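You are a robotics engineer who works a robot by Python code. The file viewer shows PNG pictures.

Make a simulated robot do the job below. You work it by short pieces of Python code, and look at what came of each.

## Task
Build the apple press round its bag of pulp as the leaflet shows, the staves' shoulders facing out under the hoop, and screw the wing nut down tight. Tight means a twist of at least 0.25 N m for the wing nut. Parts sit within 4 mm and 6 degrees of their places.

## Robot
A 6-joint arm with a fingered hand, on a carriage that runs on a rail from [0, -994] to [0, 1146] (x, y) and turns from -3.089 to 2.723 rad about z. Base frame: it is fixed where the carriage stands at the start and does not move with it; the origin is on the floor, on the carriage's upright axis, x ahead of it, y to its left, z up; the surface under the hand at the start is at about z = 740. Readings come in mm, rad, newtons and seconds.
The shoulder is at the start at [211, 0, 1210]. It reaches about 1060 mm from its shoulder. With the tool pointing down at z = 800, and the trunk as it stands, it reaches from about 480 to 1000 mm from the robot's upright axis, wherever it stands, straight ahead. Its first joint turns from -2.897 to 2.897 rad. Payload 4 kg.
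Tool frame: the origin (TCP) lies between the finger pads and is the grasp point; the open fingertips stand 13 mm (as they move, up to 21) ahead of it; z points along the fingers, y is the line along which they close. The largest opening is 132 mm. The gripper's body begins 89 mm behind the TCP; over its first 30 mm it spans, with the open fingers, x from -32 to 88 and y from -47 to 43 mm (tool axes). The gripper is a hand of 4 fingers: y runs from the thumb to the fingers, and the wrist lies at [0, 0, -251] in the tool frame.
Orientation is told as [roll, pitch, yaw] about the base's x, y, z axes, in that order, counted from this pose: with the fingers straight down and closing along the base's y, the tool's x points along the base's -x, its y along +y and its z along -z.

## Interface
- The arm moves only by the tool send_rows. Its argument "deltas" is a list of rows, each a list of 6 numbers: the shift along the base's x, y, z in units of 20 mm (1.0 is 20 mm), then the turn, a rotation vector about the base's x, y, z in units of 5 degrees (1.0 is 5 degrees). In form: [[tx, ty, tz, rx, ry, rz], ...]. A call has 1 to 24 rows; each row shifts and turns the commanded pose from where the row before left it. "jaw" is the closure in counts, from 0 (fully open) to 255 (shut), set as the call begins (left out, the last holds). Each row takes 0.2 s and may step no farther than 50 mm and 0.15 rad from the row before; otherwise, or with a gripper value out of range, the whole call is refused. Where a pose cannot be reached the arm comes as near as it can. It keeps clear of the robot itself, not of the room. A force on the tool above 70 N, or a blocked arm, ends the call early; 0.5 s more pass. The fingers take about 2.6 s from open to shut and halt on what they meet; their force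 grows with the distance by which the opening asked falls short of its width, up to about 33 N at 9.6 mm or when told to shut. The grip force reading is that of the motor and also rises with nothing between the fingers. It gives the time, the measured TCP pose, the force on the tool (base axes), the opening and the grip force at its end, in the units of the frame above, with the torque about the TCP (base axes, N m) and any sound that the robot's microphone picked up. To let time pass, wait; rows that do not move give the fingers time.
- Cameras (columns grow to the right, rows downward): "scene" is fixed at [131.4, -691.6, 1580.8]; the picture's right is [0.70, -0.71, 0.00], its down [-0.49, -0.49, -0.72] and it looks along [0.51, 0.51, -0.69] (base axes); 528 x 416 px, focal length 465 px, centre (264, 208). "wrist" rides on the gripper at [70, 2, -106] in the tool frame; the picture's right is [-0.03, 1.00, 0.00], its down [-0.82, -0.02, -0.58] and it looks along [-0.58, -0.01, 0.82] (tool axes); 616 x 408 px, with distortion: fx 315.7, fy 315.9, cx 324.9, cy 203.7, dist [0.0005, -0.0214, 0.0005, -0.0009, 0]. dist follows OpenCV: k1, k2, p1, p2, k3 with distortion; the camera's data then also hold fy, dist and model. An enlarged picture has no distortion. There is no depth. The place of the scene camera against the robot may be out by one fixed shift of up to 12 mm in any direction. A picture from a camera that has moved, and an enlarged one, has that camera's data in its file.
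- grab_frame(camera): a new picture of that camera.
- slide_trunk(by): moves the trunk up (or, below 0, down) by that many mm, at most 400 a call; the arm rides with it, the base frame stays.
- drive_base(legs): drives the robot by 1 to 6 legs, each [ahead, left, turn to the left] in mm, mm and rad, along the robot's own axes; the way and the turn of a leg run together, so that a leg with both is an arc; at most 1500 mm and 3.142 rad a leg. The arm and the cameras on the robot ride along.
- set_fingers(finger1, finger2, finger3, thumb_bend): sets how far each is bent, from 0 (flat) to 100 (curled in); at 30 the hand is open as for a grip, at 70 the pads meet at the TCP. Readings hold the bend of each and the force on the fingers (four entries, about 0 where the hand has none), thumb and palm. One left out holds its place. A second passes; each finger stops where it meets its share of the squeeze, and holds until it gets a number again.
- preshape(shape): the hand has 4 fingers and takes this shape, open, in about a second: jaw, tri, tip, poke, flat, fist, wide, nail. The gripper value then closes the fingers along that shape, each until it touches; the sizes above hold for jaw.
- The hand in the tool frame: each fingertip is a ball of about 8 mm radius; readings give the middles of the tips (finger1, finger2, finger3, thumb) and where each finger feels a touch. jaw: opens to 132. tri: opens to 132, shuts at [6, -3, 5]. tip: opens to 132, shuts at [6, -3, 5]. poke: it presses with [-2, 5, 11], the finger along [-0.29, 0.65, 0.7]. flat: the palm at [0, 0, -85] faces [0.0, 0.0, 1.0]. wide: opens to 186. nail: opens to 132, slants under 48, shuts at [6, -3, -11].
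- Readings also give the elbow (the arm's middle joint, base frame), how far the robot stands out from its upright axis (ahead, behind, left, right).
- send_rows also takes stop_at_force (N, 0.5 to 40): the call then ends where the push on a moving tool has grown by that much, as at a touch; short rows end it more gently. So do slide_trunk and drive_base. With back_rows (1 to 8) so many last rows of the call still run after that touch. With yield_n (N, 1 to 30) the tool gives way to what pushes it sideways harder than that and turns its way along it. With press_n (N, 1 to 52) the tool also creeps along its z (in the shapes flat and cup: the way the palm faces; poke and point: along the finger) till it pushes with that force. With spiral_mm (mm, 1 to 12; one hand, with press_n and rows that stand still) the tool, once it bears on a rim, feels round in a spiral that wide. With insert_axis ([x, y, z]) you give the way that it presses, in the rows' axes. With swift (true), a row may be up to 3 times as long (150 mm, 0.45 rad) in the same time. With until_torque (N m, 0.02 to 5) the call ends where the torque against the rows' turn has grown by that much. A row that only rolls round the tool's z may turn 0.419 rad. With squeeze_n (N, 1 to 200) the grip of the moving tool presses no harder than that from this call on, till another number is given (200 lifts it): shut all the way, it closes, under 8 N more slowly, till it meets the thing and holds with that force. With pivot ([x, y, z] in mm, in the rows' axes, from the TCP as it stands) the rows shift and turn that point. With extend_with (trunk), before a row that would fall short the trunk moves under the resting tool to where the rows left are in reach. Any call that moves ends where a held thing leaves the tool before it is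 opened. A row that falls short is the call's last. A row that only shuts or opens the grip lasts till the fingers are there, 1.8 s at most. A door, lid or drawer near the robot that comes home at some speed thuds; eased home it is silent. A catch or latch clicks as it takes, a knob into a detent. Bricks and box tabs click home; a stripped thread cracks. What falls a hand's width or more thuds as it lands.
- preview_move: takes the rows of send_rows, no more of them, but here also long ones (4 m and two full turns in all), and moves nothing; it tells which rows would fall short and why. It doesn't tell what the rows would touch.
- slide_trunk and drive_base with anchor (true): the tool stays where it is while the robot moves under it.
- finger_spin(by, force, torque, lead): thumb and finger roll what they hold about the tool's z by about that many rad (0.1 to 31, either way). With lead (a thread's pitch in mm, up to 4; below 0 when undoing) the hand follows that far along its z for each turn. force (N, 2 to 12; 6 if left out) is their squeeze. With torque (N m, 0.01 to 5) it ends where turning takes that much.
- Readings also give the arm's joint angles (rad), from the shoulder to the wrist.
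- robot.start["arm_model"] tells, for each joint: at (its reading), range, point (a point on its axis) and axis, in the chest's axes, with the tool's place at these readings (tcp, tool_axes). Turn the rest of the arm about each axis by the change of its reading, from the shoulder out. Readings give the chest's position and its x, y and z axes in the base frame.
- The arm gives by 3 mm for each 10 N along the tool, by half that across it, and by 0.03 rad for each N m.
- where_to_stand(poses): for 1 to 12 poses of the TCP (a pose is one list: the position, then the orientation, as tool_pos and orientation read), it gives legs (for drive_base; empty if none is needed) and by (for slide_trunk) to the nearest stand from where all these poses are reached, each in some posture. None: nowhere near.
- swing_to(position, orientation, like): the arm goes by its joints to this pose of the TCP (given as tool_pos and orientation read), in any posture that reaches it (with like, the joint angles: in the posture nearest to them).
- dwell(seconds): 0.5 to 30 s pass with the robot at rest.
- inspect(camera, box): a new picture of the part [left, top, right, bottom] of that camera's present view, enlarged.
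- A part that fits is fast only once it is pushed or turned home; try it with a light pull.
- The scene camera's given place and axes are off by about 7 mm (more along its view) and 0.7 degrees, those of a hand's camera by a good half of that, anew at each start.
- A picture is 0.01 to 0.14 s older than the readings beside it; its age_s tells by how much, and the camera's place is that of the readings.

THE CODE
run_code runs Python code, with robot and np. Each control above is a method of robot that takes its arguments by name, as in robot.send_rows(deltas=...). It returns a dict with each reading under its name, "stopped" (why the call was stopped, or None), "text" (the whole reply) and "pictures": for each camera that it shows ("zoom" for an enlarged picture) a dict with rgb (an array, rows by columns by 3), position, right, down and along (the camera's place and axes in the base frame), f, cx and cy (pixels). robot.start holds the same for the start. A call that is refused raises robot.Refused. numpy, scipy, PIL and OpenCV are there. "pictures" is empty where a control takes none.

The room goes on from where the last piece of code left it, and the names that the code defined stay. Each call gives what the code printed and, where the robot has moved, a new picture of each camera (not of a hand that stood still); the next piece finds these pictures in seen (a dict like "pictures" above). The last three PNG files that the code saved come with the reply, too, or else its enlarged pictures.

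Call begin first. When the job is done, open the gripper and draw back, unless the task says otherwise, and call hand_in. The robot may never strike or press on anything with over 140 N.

Request:
begin()

```text
The code runs in /workdir/runs/start0.
time: 0.0
tool_pos: [692.0, -458.7, 1193.8]
orientation: [0.0, 0.0, 0.0]
ft_force: [0.3, 0.4, -0.4]
wrist_torque: [0.01, 0.03, -0.01]
grip_width: 131.7
grip_force: 0.0
shape: jaw
bend: [30.0, 30.0, 30.0, 30.0]
finger forces: [0.0, 0.0, 0.1, 0.1, 0.1, 0.0]
fingertips: [[17.7, 74.1, 4.6], [-17.9, 74.2, 5.3], [-17.4, -73.8, 5.3], [18.5, -74.0, 4.9]]
joint angles: [0.761, 0.668, 0.0, 1.203, 0.0, 1.271, -2.332]
elbow: [421.4, -203.6, 1516.3]
trunk travel left (down, up): [-524.0, 104.0]
robot x, y, heading: [-2.8, -2.5, -0.003]
stands out: [749.0, 300.0, 1376.0, 1224.0]
chest position: [210.6, -0.4, 1209.1]
chest axes: [[1.0, 0.0, 0.0], [0.0, 1.0, 0.0], [0.0, 0.0, 1.0]]
at 0 s; pictures: scene, wrist
```

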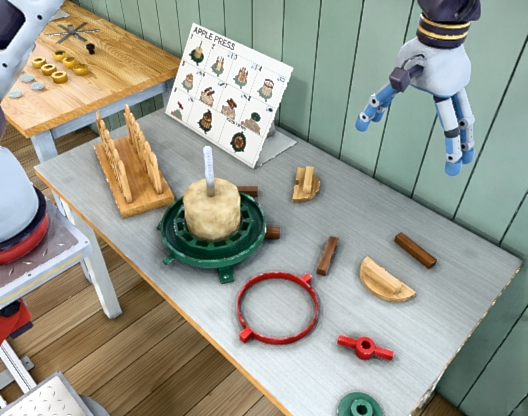

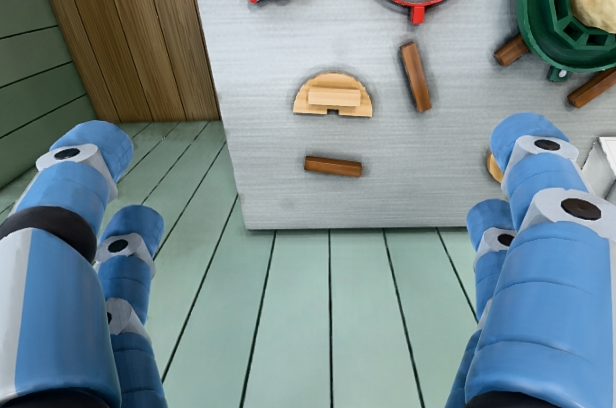

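```python
import PIL.Image as Image
print(robot.start.keys())
print(robot.start['arm_model'])
for k,v in robot.start['pictures'].items():
    print(k,{a:b for a,b in v.items() if a!='rgb'})
r=robot.inspect(camera='scene',box=[160,15,300,175])
print(r['text'])
print(r['pictures']['zoom']['rgb'].shape)
```

```text
dict_keys(['stopped', 'text', 'time', 'tool_pos', 'orientation', 'ft_force', 'wrist_torque', 'grip_width', 'grip_force', 'shape', 'bend', 'finger forces', 'fingertips', 'joint angles', 'elbow', 'trunk travel left (down, up)', 'robot x, y, heading', 'stands out', 'chest position', 'chest axes', 'pictures', 'arm_model'])
{'at': [0.76149, 0.66829, 0.0, 1.20323, 0.0, 1.27008, -2.33228], 'range': [[-2.86234, 2.86234], [-1.46608, 2.05949], [0.0, 0.0], [0.03491, 2.56563], [-2.86234, 2.86234], [-2.00713, 2.00713], [-3.00197, 3.00197]], 'point': [[0.0, 0.0, -162.5], [0.0, 0.0, 0.0], [57.1, -54.4, 99.8], [212.9, -203.0, 308.0], [304.7, -290.4, 310.6], [481.5, -458.9, 234.9], [481.5, -458.9, 164.9]], 'axis': [[0.0, 0.0, -1.0], [0.69, 0.7239, 0.0], [0.0, 0.0, 0.0], [0.69, 0.7239, 0.0], [0.6914, -0.659, -0.2962], [0.6899, 0.7239, -0.0001], [0.0, 0.0, -1.0]], 'slides': [False, False, False, False, False, False, False], 'tcp': [481.5, -458.9, -16.5], 'tool_axes': [[-1.0, -0.0001, 0.0], [-0.0001, 1.0, 0.0], [0.0, 0.0, -1.0]]}
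scene {'position': array([ 131.4, -691.6, 1580.8]), 'right': array([ 0.7047, -0.7095,  0.    ]), 'down': array([-0.4891, -0.4858, -0.7244]), 'along': array([ 0.5139,  0.5105, -0.6894]), 'f': 465.2, 'cx': 264.0, 'cy': 208.0, 'age_s': 0.082}
wrist {'position': array([ 621.7, -457.3, 1298.3]), 'right': array([ 2.500e-02,  9.997e-01, -9.000e-04]), 'down': array([ 0.8153, -0.0199,  0.5787]), 'along': array([ 0.5785, -0.0152, -0.8155]), 'f': 315.7, 'cx': 324.9, 'cy': 203.7, 'fy': 315.9, 'dist': array([ 0.0005, -0.0214,  0.0005, -0.0009,  0.    ]), 'model': 'radial', 'age_s': 0.088}
2.60 times; it has an f, cx and cy of its own
(416, 528, 3)
at 0 s; pictures: 002_zoom.png
```

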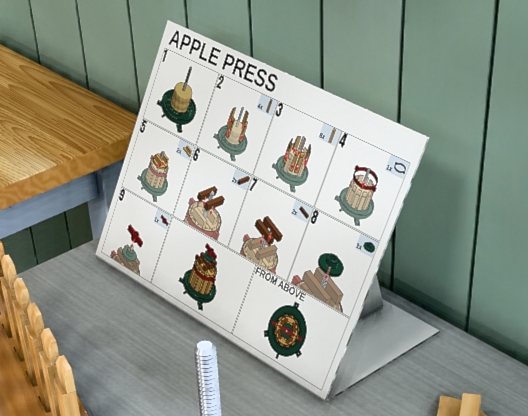

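```python
import cv2, os
def zoom(cam,box,name=None,scale=1):
    r=robot.inspect(camera=cam,box=list(box))
    p=r['pictures']['zoom']
    if name:
        im=p['rgb']
        if scale!=1: im=cv2.resize(im,None,fx=scale,fy=scale,interpolation=cv2.INTER_CUBIC)
        Image.fromarray(im).save(name)
    return p
zoom('scene',[175,25,245,95],'a.png',2)
zoom('scene',[225,50,295,120],'b.png',2)
zoom('scene',[165,75,235,145],'c.png',2)
```

```text
at 0 s; pictures: a.png, b.png, c.png
```

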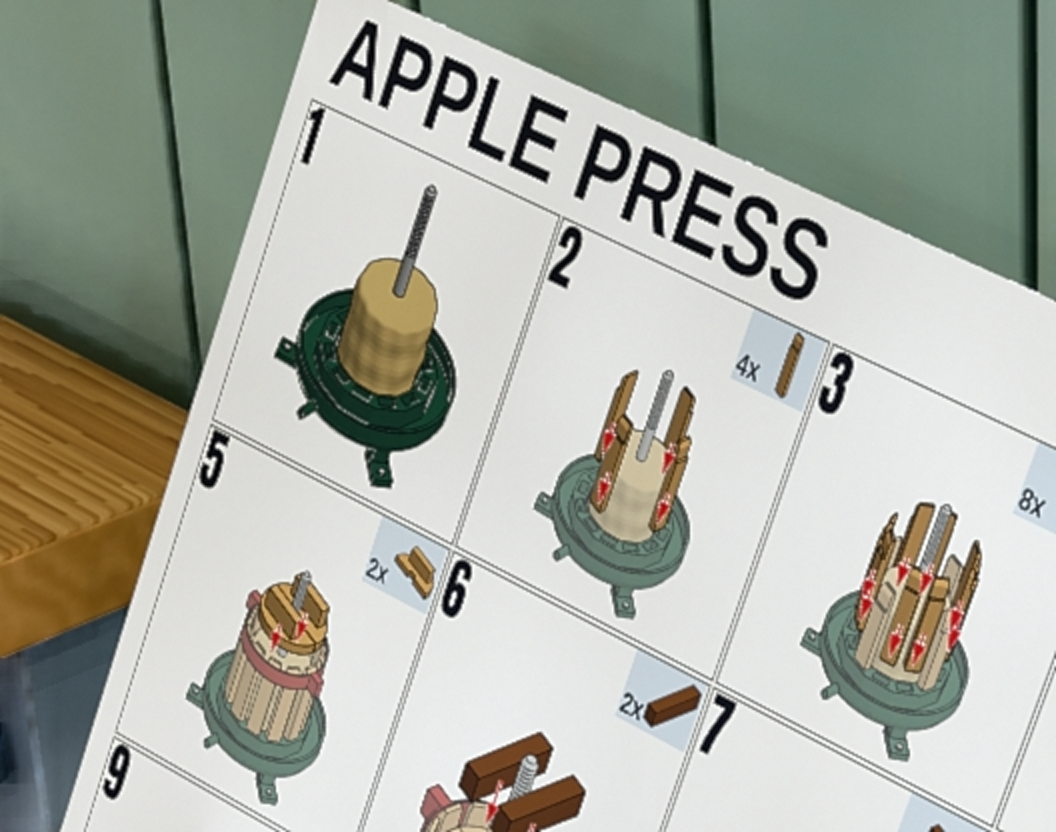

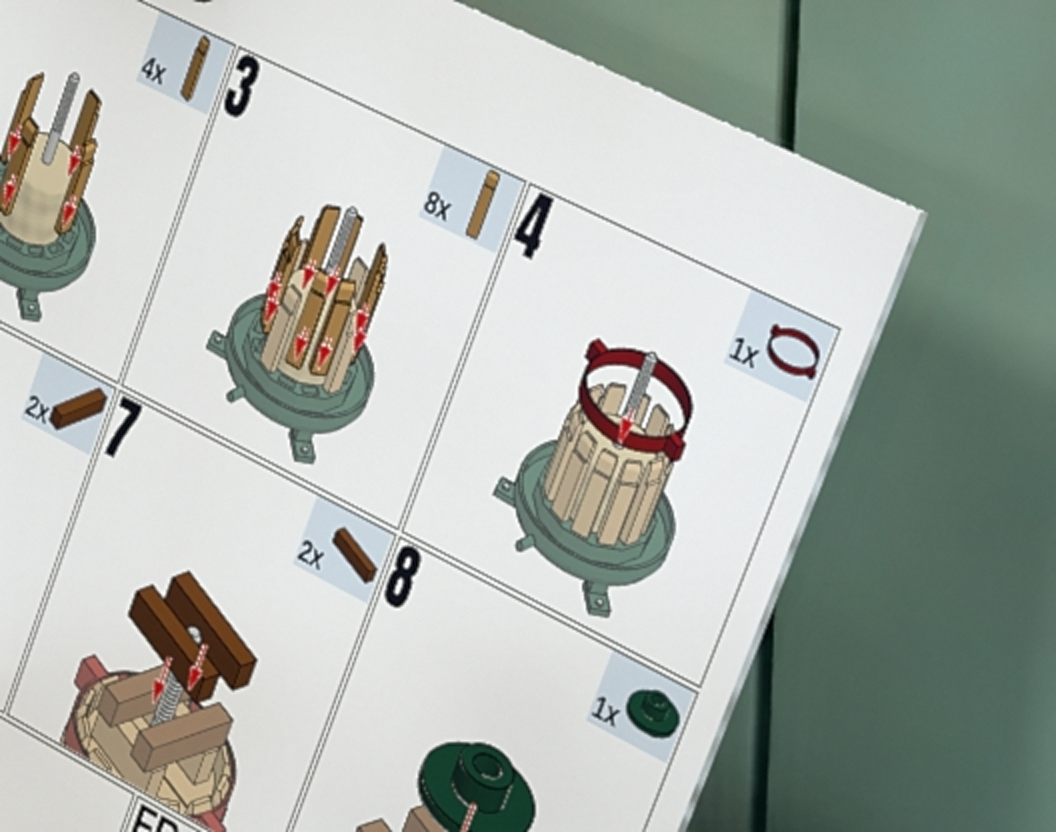

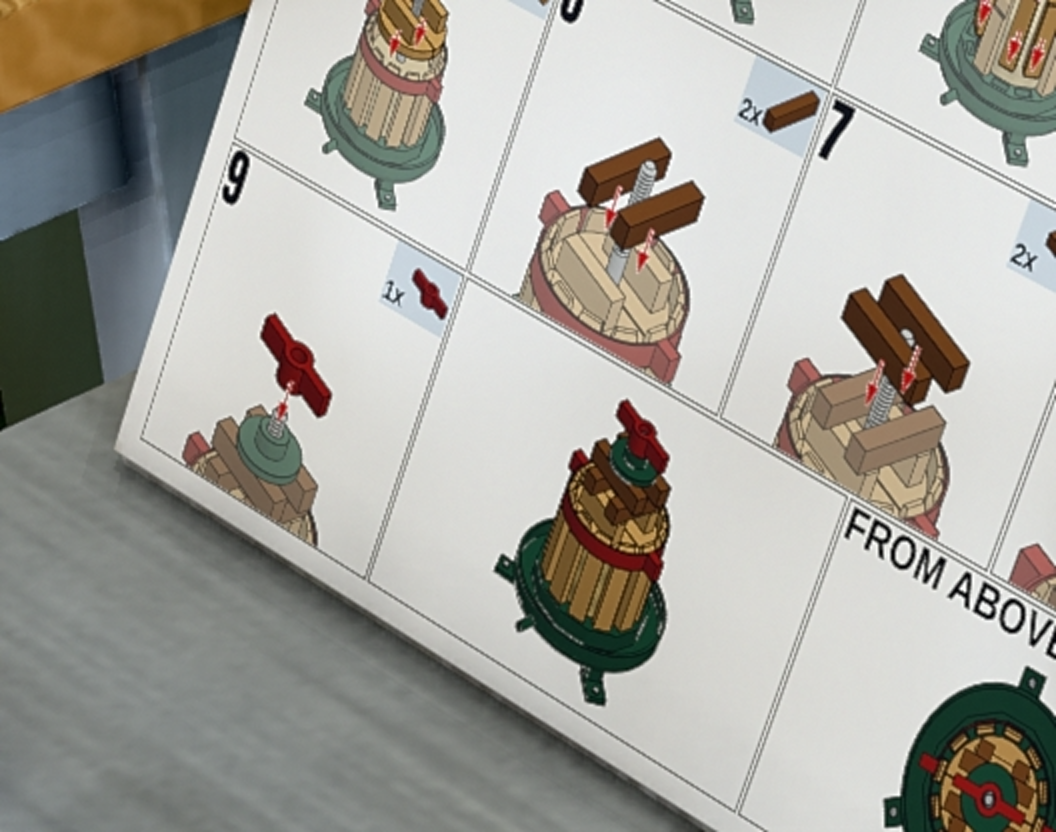

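```python
zoom('scene',[210,95,290,170],'a.png',2)
zoom('scene',[80,100,190,220],'b.png',2)
zoom('scene',[150,135,290,290],'c.png',2)
```

```text
at 0 s; pictures: a.png, b.png, c.png
```

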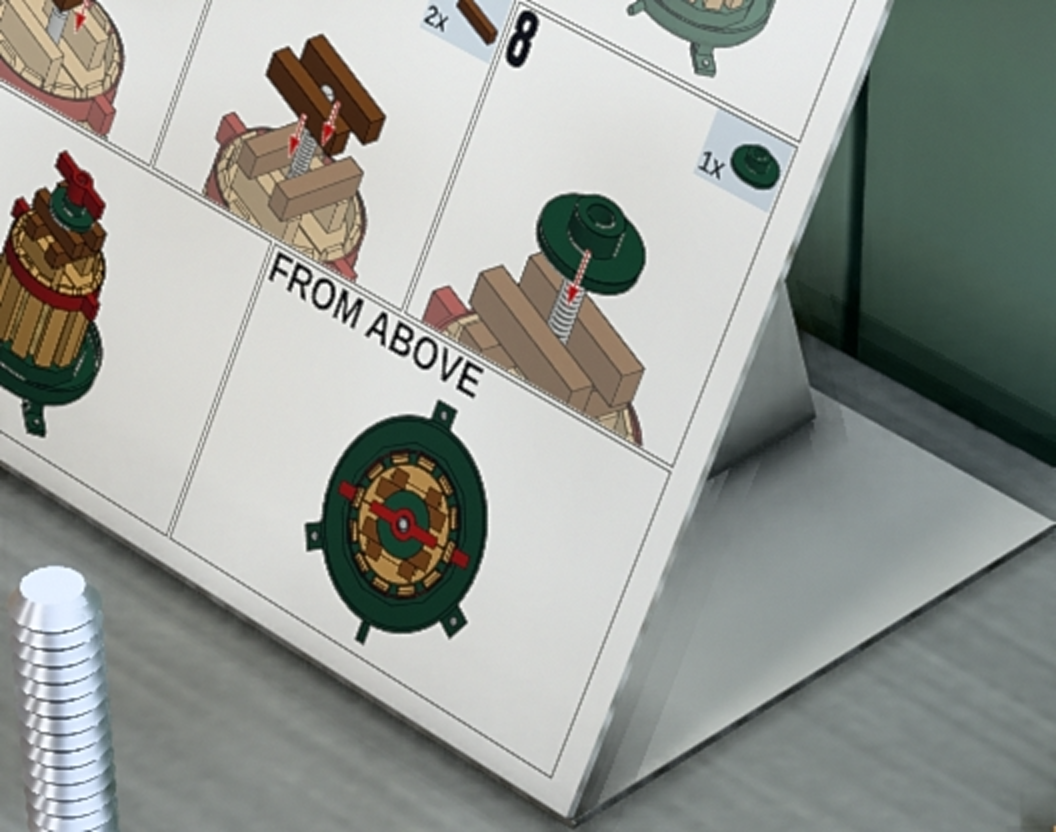

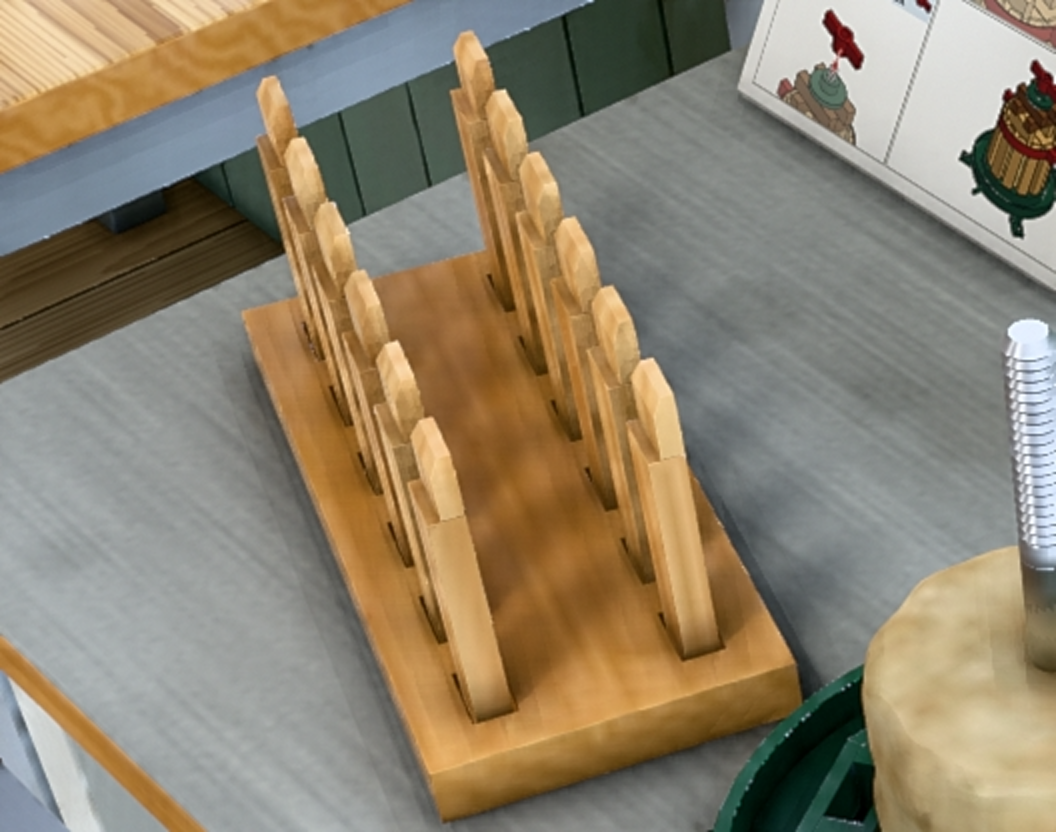

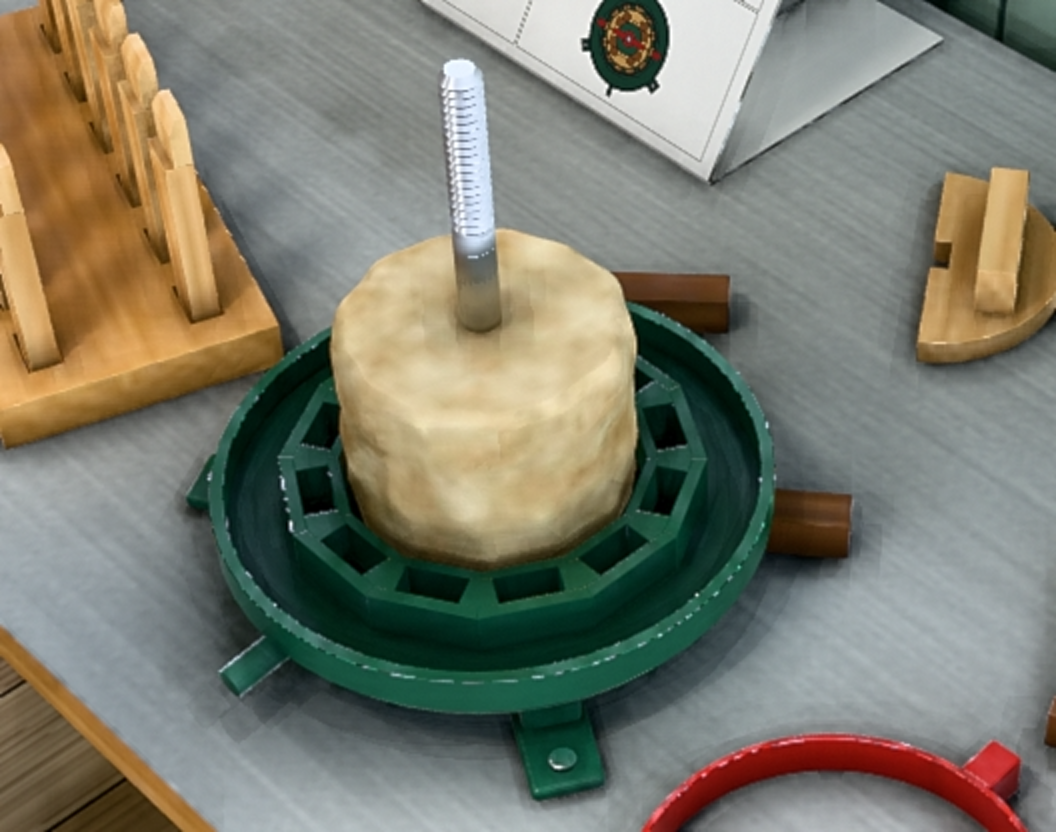

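```python
from scipy.spatial.transform import Rotation as Rot
np.set_printoptions(precision=1,suppress=True,linewidth=160)
def ray(p,u,v):
    if 'dist' in p and p.get('dist') is not None:
        K=np.array([[p['f'],0,p['cx']],[0,p.get('fy',p['f']),p['cy']],[0,0,1.]])
        x,y=cv2.undistortPoints(np.array([[[u,v]]],float),K,np.array(p['dist'],float))[0,0]
    else:
        x=(u-p['cx'])/p['f'];y=(v-p['cy'])/p['f']
    d=np.array(p['right'])*x+np.array(p['down'])*y+np.array(p['along'])
    return np.array(p['position'],float),d/np.linalg.norm(d)
def onz(p,u,v,z):
    o,d=ray(p,u,v); return o+d*(z-o[2])/d[2]
def proj(p,X):
    X=np.atleast_2d(np.array(X,float))-np.array(p['position'])
    c=np.stack([X@p['right'],X@p['down'],X@p['along']],1)
    if 'dist' in p and p.get('dist') is not None:
        K=np.array([[p['f'],0,p['cx']],[0,p.get('fy',p['f']),p['cy']],[0,0,1.]])
        return cv2.projectPoints(c,np.zeros(3),np.zeros(3),K,np.array(p['dist'],float))[0][:,0]
    return np.stack([c[:,0]/c[:,2]*p['f']+p['cx'],c[:,1]/c[:,2]*p['f']+p['cy']],1)
def tri(obs):
    A=np.zeros((3,3));b=np.zeros(3);R=[]
    for p,u,v in obs:
        o,d=ray(p,u,v);M=np.eye(3)-np.outer(d,d);A+=M;b+=M@o;R.append((o,M))
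    X=np.linalg.solve(A,b)
    return X,[round(float(np.linalg.norm(M@(X-o))),2) for o,M in R]
S0=robot.start['pictures']['scene'];W0=robot.start['pictures']['wrist']
for n,(u,v,z) in dict(base=(212,232,760),rackA=(123,218,740),rackB=(174,203,740),rackC=(94,146,765),hoop=(278,308,750),nut=(366,347,755),wash=(358,409,750),h1=(306,184,750),h2=(386,278,750),b1=(328,255,755),b2=(415,250,755),b3=(272,232,755),b4=(248,190,755),leaf1=(254,168,740),leaf2=(166,112,740),t1=(35,168,740),t2=(521,262,740),t3=(257,410,740)).items():
    print(n,onz(S0,u,v,z))
print(tri([(S0,415,250),(W0,333,165)]))
print(tri([(S0,328,255),(W0,415,76)]))
zoom('scene',[225,225,445,416],'a.png',2)
```

```text
base [594.3 -53.8 760. ]
rackA [477.  161.3 740. ]
rackB [603.6 113.9 740. ]
rackC [573.9 456.7 765. ]
hoop [ 554.1 -313.4  750. ]
nut [ 607.5 -500.4  755. ]
wash [ 500.2 -561.3  750. ]
h1 [899.4 -90.8 750. ]
h2 [ 781.9 -430.1  750. ]
b1 [ 739.4 -297.6  755. ]
b2 [ 895.6 -433.   755. ]
b3 [ 700.4 -153.9  755. ]
b4 [766.4  -0.2 755. ]
leaf1 [856.5  69.3 740. ]
leaf2 [857.7 492.3 740. ]
t1 [411.7 517.1 740. ]
t2 [1051.5 -624.   740. ]
t3 [ 375.  -431.8  740. ]
(array([ 907.3, -440.4,  753.6]), [11.95, 11.95])
(array([ 754.3, -299.3,  738.4]), [9.78, 9.78])
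at 0 s; pictures: a.png
```

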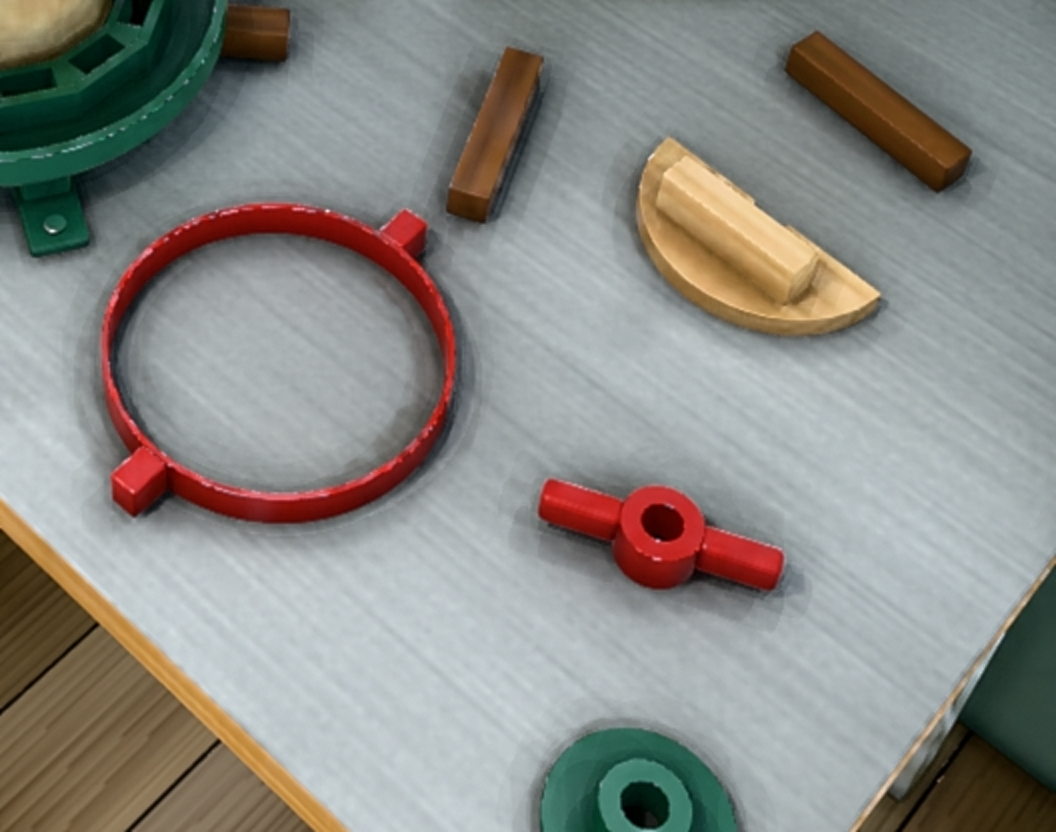

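```python
R0=np.diag([-1.,1,-1])
def Rof(o): return Rot.from_euler('xyz',o).as_matrix()@R0
def Ryaw(deg,pitch=0,roll=0): return Rof(np.radians([roll,pitch,deg]))
class St: pass
st=St(); st.last=robot.start; st.p=np.array(robot.start['tool_pos'],float); st.R=Rof(robot.start['orientation']); st.yaw=0.
def brief(r,fing=False):
    s=f"t={r['time']:.1f} pos={np.round(r['tool_pos'],1)} ori={np.round(np.degrees(r['orientation']),1)} F={r['ft_force']} T={r['wrist_torque']} w={r['grip_width']} gf={r['grip_force']} stop={r['stopped']}"
    if fing: s+=f"\n   bend={r['bend']} ff={r['finger forces']} tips={r['fingertips']} q={r['joint angles']}"
    print(s)
def rows_to(p,R,p0=None,R0_=None,step=40,rstep=0.13,n=None):
    p0=st.p if p0 is None else p0; Ra=st.R if R0_ is None else R0_
    d=np.array(p,float)-p0; rv=Rot.from_matrix(R@Ra.T).as_rotvec()
    if n is None: n=max(1,int(np.ceil(max(np.linalg.norm(d)/step,np.linalg.norm(rv)/rstep))))
    return [list(d/n/20)+list(np.degrees(rv)/n/5)]*n
def send(rows,**kw):
    for i in range(0,len(rows),24):
        ch=[[float(x) for x in r] for r in rows[i:i+24]]
        r=robot.send_rows(deltas=ch,**kw); st.last=r
        if r['stopped']:
            st.p=np.array(r['tool_pos'],float); st.R=Rof(r['orientation']); return r
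        for a in ch:
            st.p=st.p+np.array(a[:3])*20; st.R=Rot.from_rotvec(np.radians(np.array(a[3:])*5)).as_matrix()@st.R
    return r
def go(p,R=None,step=40,rstep=0.13,q=False,**kw):
    R=st.R if R is None else R
    r=send(rows_to(p,R,step=step,rstep=rstep),**kw)
    if not q or r['stopped']: brief(r)
    return r
r=go([640,-50,1190])
print(r['text'])
WA=r['pictures']['wrist']
r=go([660,270,1100])
WB=r['pictures']['wrist']
Image.fromarray(WA['rgb']).save('a.png')
```

```text
t=2.7 pos=[ 639.   -51.5 1190.1] ori=[-0.2  0.1  0. ] F=[0.1, 1.2, 0.7] T=[0.0, -0.04, 0.02] w=131.7 gf=0.0 stop=None
time: 2.7
tool_pos: [639.0, -51.5, 1190.1]
orientation: [-0.003, 0.001, 0.0]
ft_force: [0.1, 1.2, 0.7]
wrist_torque: [0.0, -0.04, 0.02]
grip_width: 131.7
grip_force: 0.0
shape: jaw
bend: [30.0, 30.0, 30.0, 30.0]
finger forces: [0.0, 0.1, 0.1, 0.0, 0.0, 0.0]
fingertips: [[17.7, 74.1, 4.6], [-17.9, 74.2, 5.3], [-17.4, -73.8, 5.3], [18.5, -74.0, 4.9]]
joint angles: [0.115, 0.14, 0.0, 2.037, -0.003, 0.963, -1.684]
elbow: [309.2, -11.8, 1625.5]
joints allow a turn about the tool's z of: [4.712, -1.222]
trunk travel left (down, up): [-524.0, 104.0]
robot x, y, heading: [-2.8, -2.5, -0.003]
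stands out: [690.0, 300.0, 1376.0, 1224.0]
chest position: [210.5, -0.5, 1209.1]
chest axes: [[1.0, -0.0001, 0.0001], [0.0001, 1.0, 0.0], [-0.0001, 0.0, 1.0]]
Traceback (most recent call last):
  File "code5", line 32, in <module>
    WA=r['pictures']['wrist']
       ~~~~~~~~~~~~~^^^^^^^^^
KeyError: 'wrist'
at 3 s; pictures: scene, wrist
```

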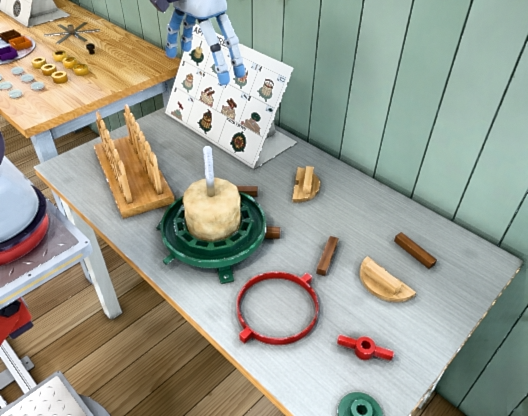

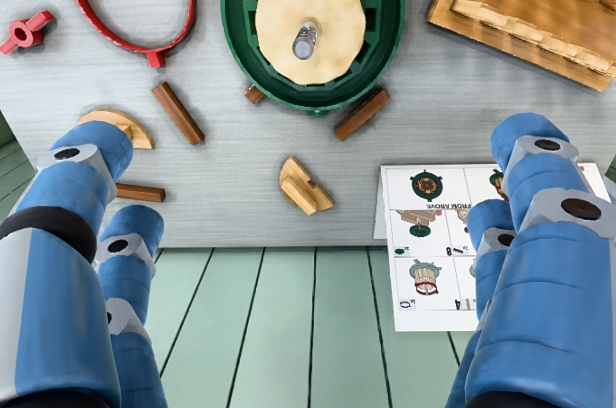

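```python
def grab(cam='wrist',name=None,scale=1):
    r=robot.grab_frame(camera=cam); p=r['pictures'][cam]
    if name:
        im=p['rgb']
        if scale!=1: im=cv2.resize(im,None,fx=scale,fy=scale,interpolation=cv2.INTER_CUBIC)
        Image.fromarray(im).save(name)
    return p
WA=grab()
r=go([690,275,1080])
WB=grab()
```

```text
t=5.0 pos=[ 689.3  274.5 1081.2] ori=[-0.2  0.1  0. ] F=[-1.0, -0.2, -0.3] T=[0.0, -0.02, 0.03] w=131.7 gf=0.1 stop=None
at 5 s; pictures: scene, wrist
```

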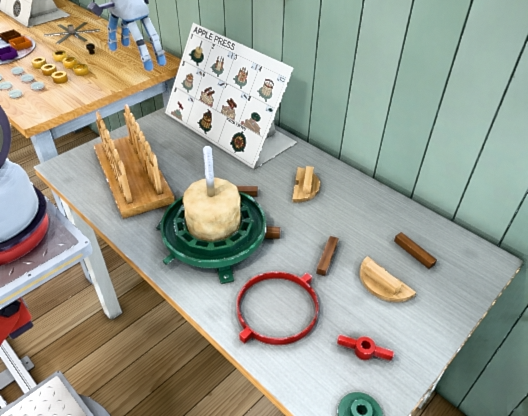

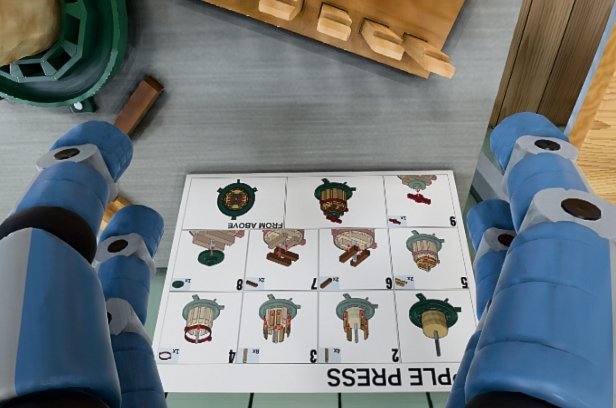

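```python
def zr(box,name,scale=2):
    p=zoom('wrist',box); im=cv2.resize(p['rgb'][::-1,::-1],None,fx=scale,fy=scale,interpolation=cv2.INTER_CUBIC); Image.fromarray(im).save(name); return p
LP=zr([186,170,288,236],'a.png')
zr([280,170,382,236],'b.png')
zr([245,225,390,295],'c.png')
```

```text
at 5 s; pictures: a.png, b.png, c.png
```

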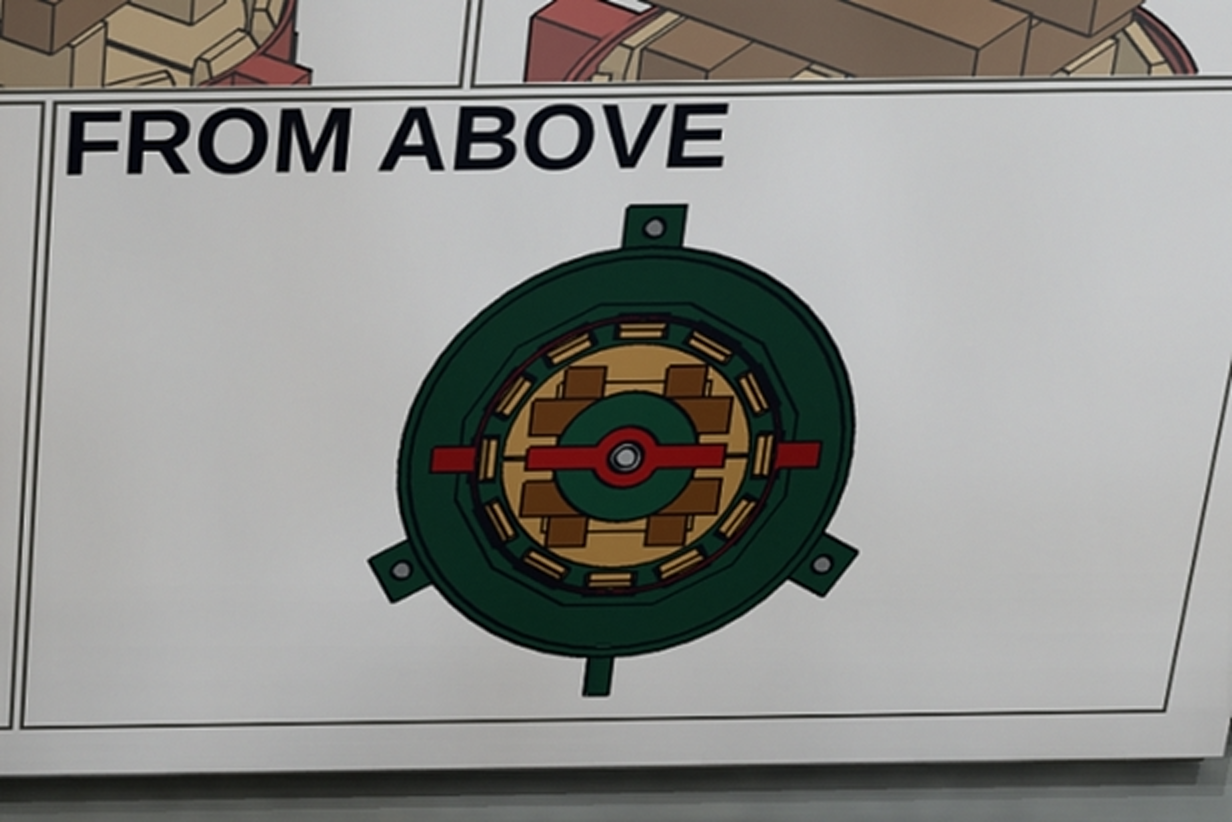

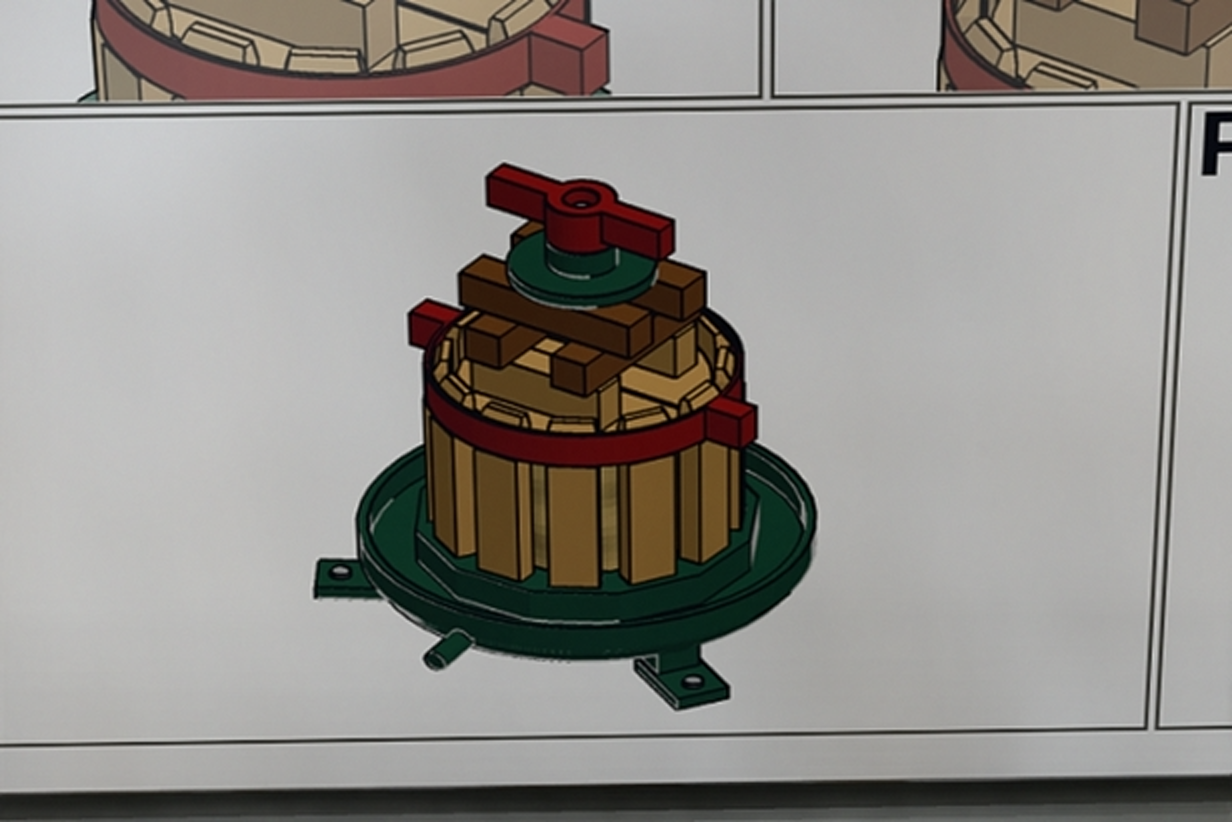

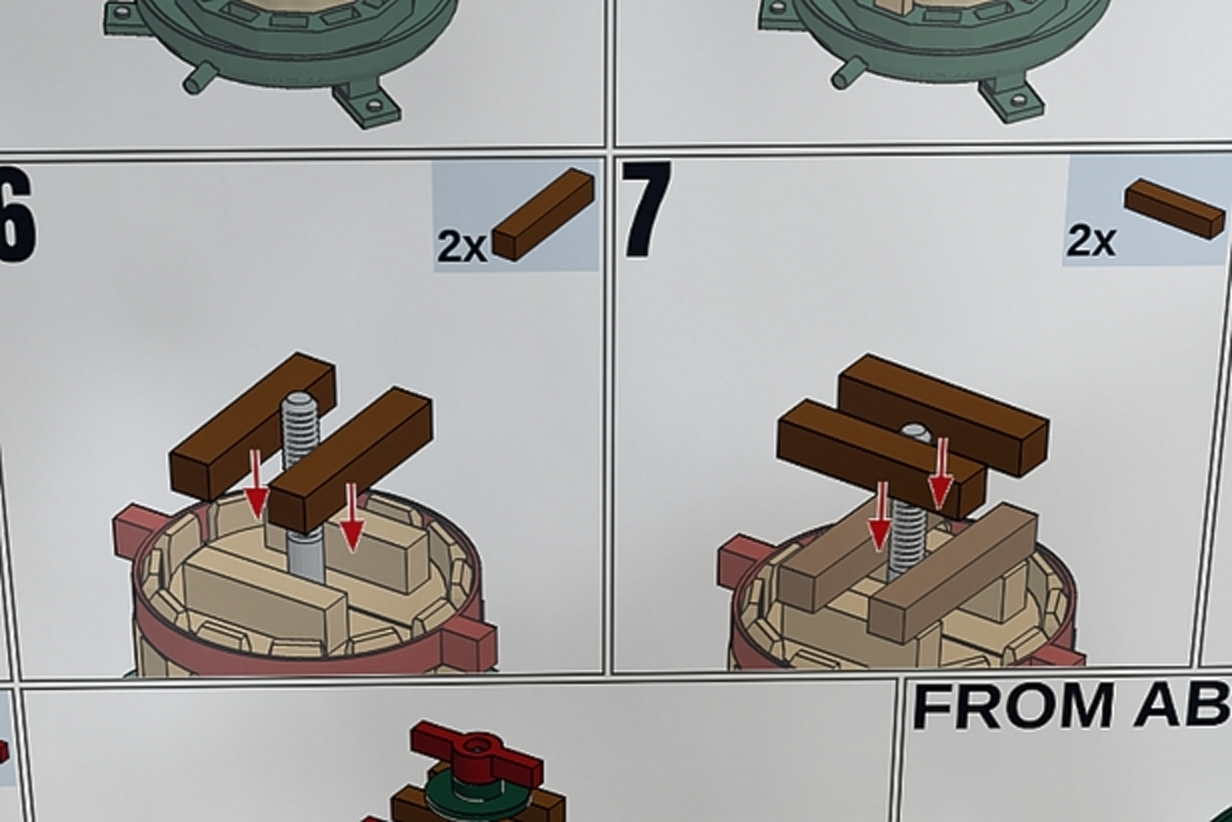

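```python
zr([238,288,400,368],'a.png')
zr([385,222,475,295],'b.png')
zr([158,288,245,368],'c.png')
```

```text
at 5 s; pictures: a.png, b.png, c.png
```

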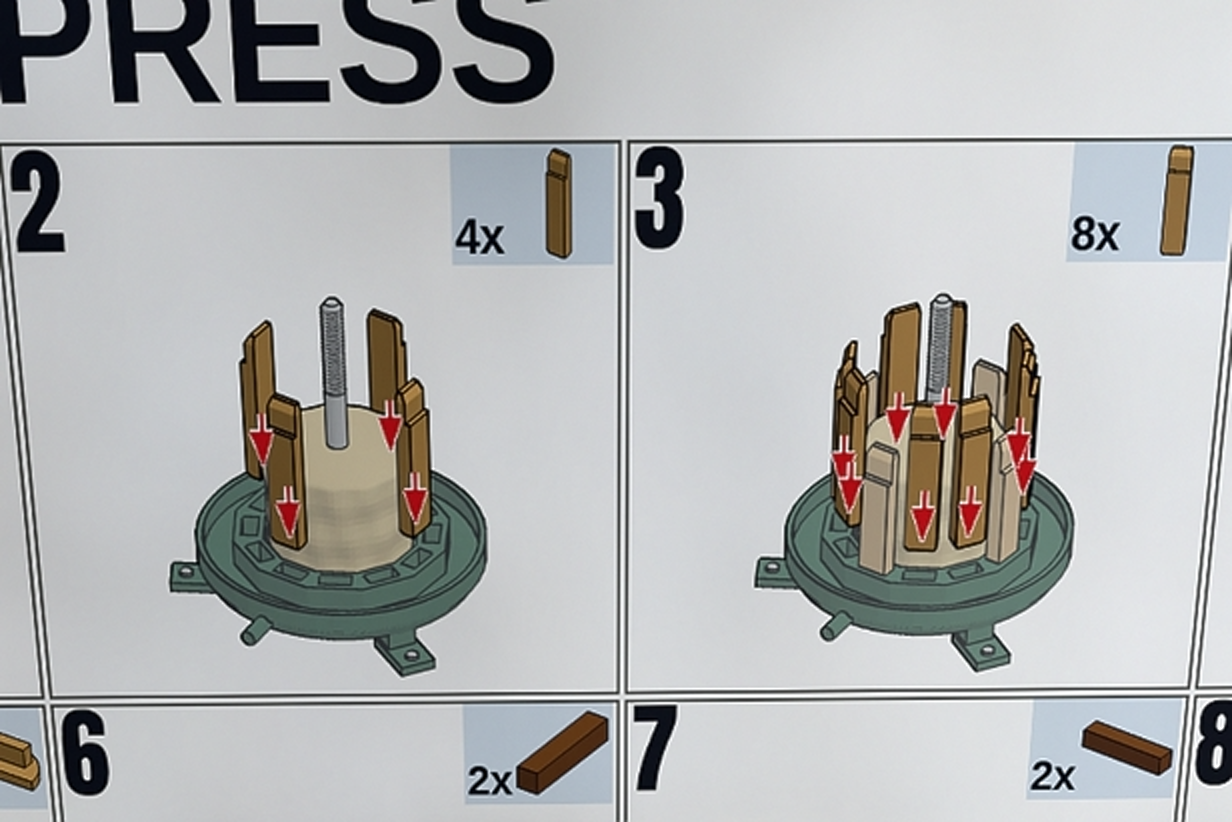

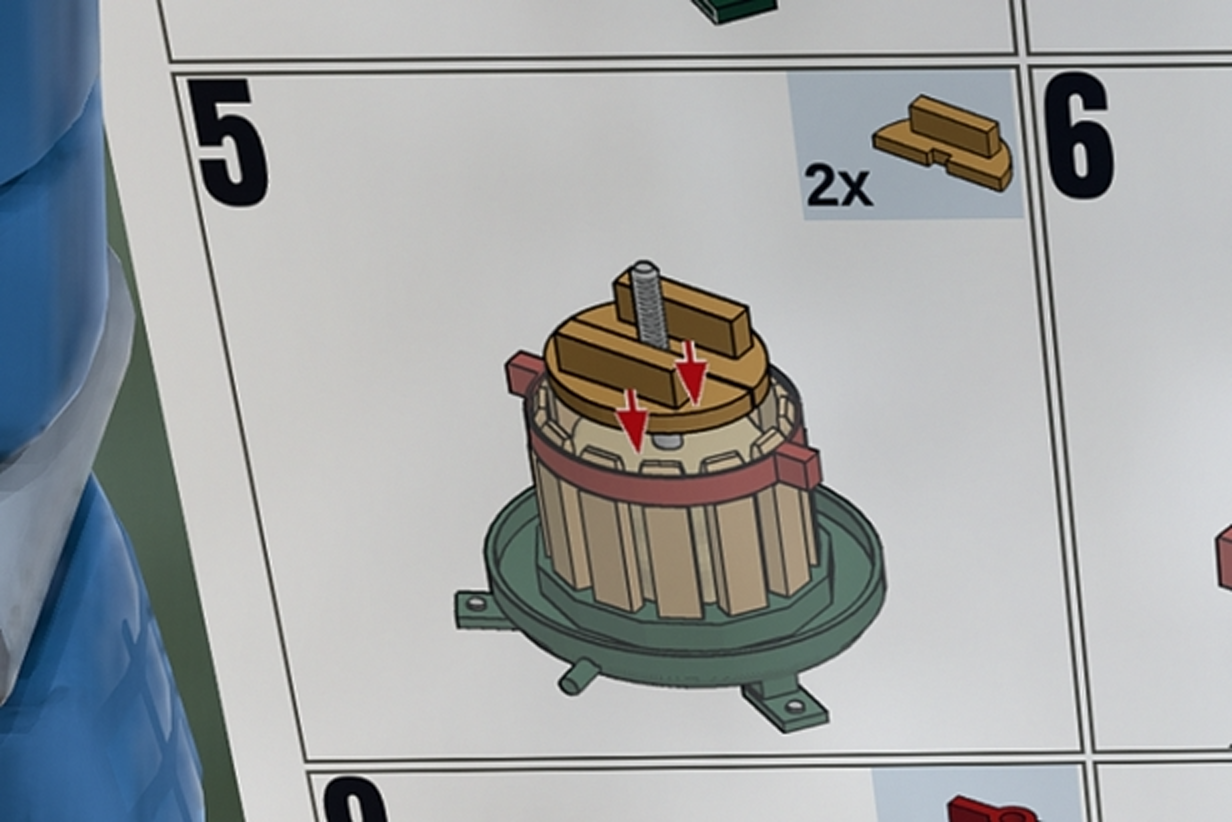

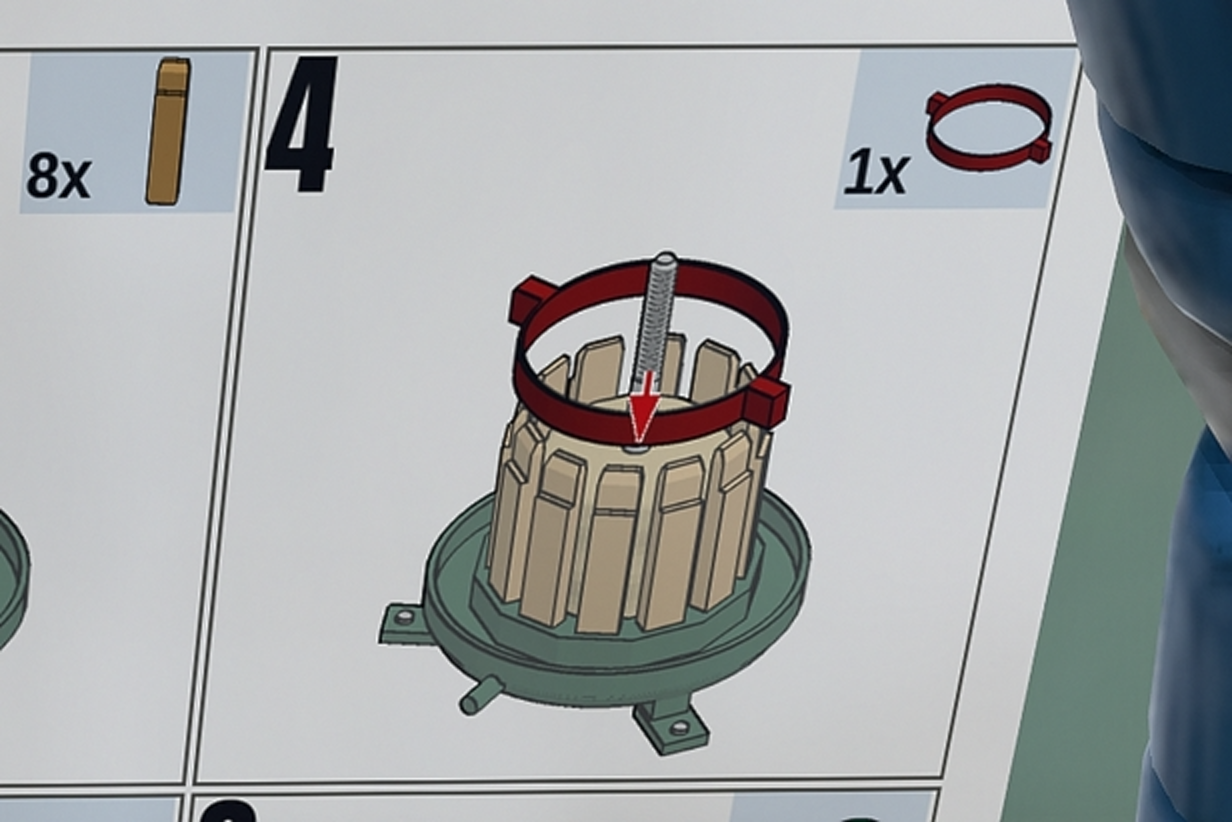

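```python
im=cv2.resize(LP['rgb'][::-1,::-1],None,fx=2,fy=2,interpolation=cv2.INTER_CUBIC)
src=np.float32([[654,228],[401.5,570],[822,564.5],[626,457]])
Rb=450
dst=np.float32([[500,520-Rb],[500-.866*Rb,520+Rb/2],[500+.866*Rb,520+Rb/2],[500,520]])
H=cv2.getPerspectiveTransform(src,dst)
plan=cv2.warpPerspective(im,H,(1000,1000),flags=cv2.INTER_CUBIC)
Image.fromarray(np.clip(plan*1.4,0,255).astype(np.uint8)).save('a.png')
# pitch so camera looks straight down
r=go([560,260,1120],Ryaw(0,pitch=25))
WC=grab('wrist','b.png',2)
```

```text
t=6.2 pos=[ 560.6  263.2 1118.6] ori=[-0.1 24.8 -0.3] F=[0.6, 0.0, 0.2] T=[0.0, 0.0, 0.01] w=131.7 gf=0.1 stop=None
at 6 s; pictures: scene, wrist, a.png, b.png
```

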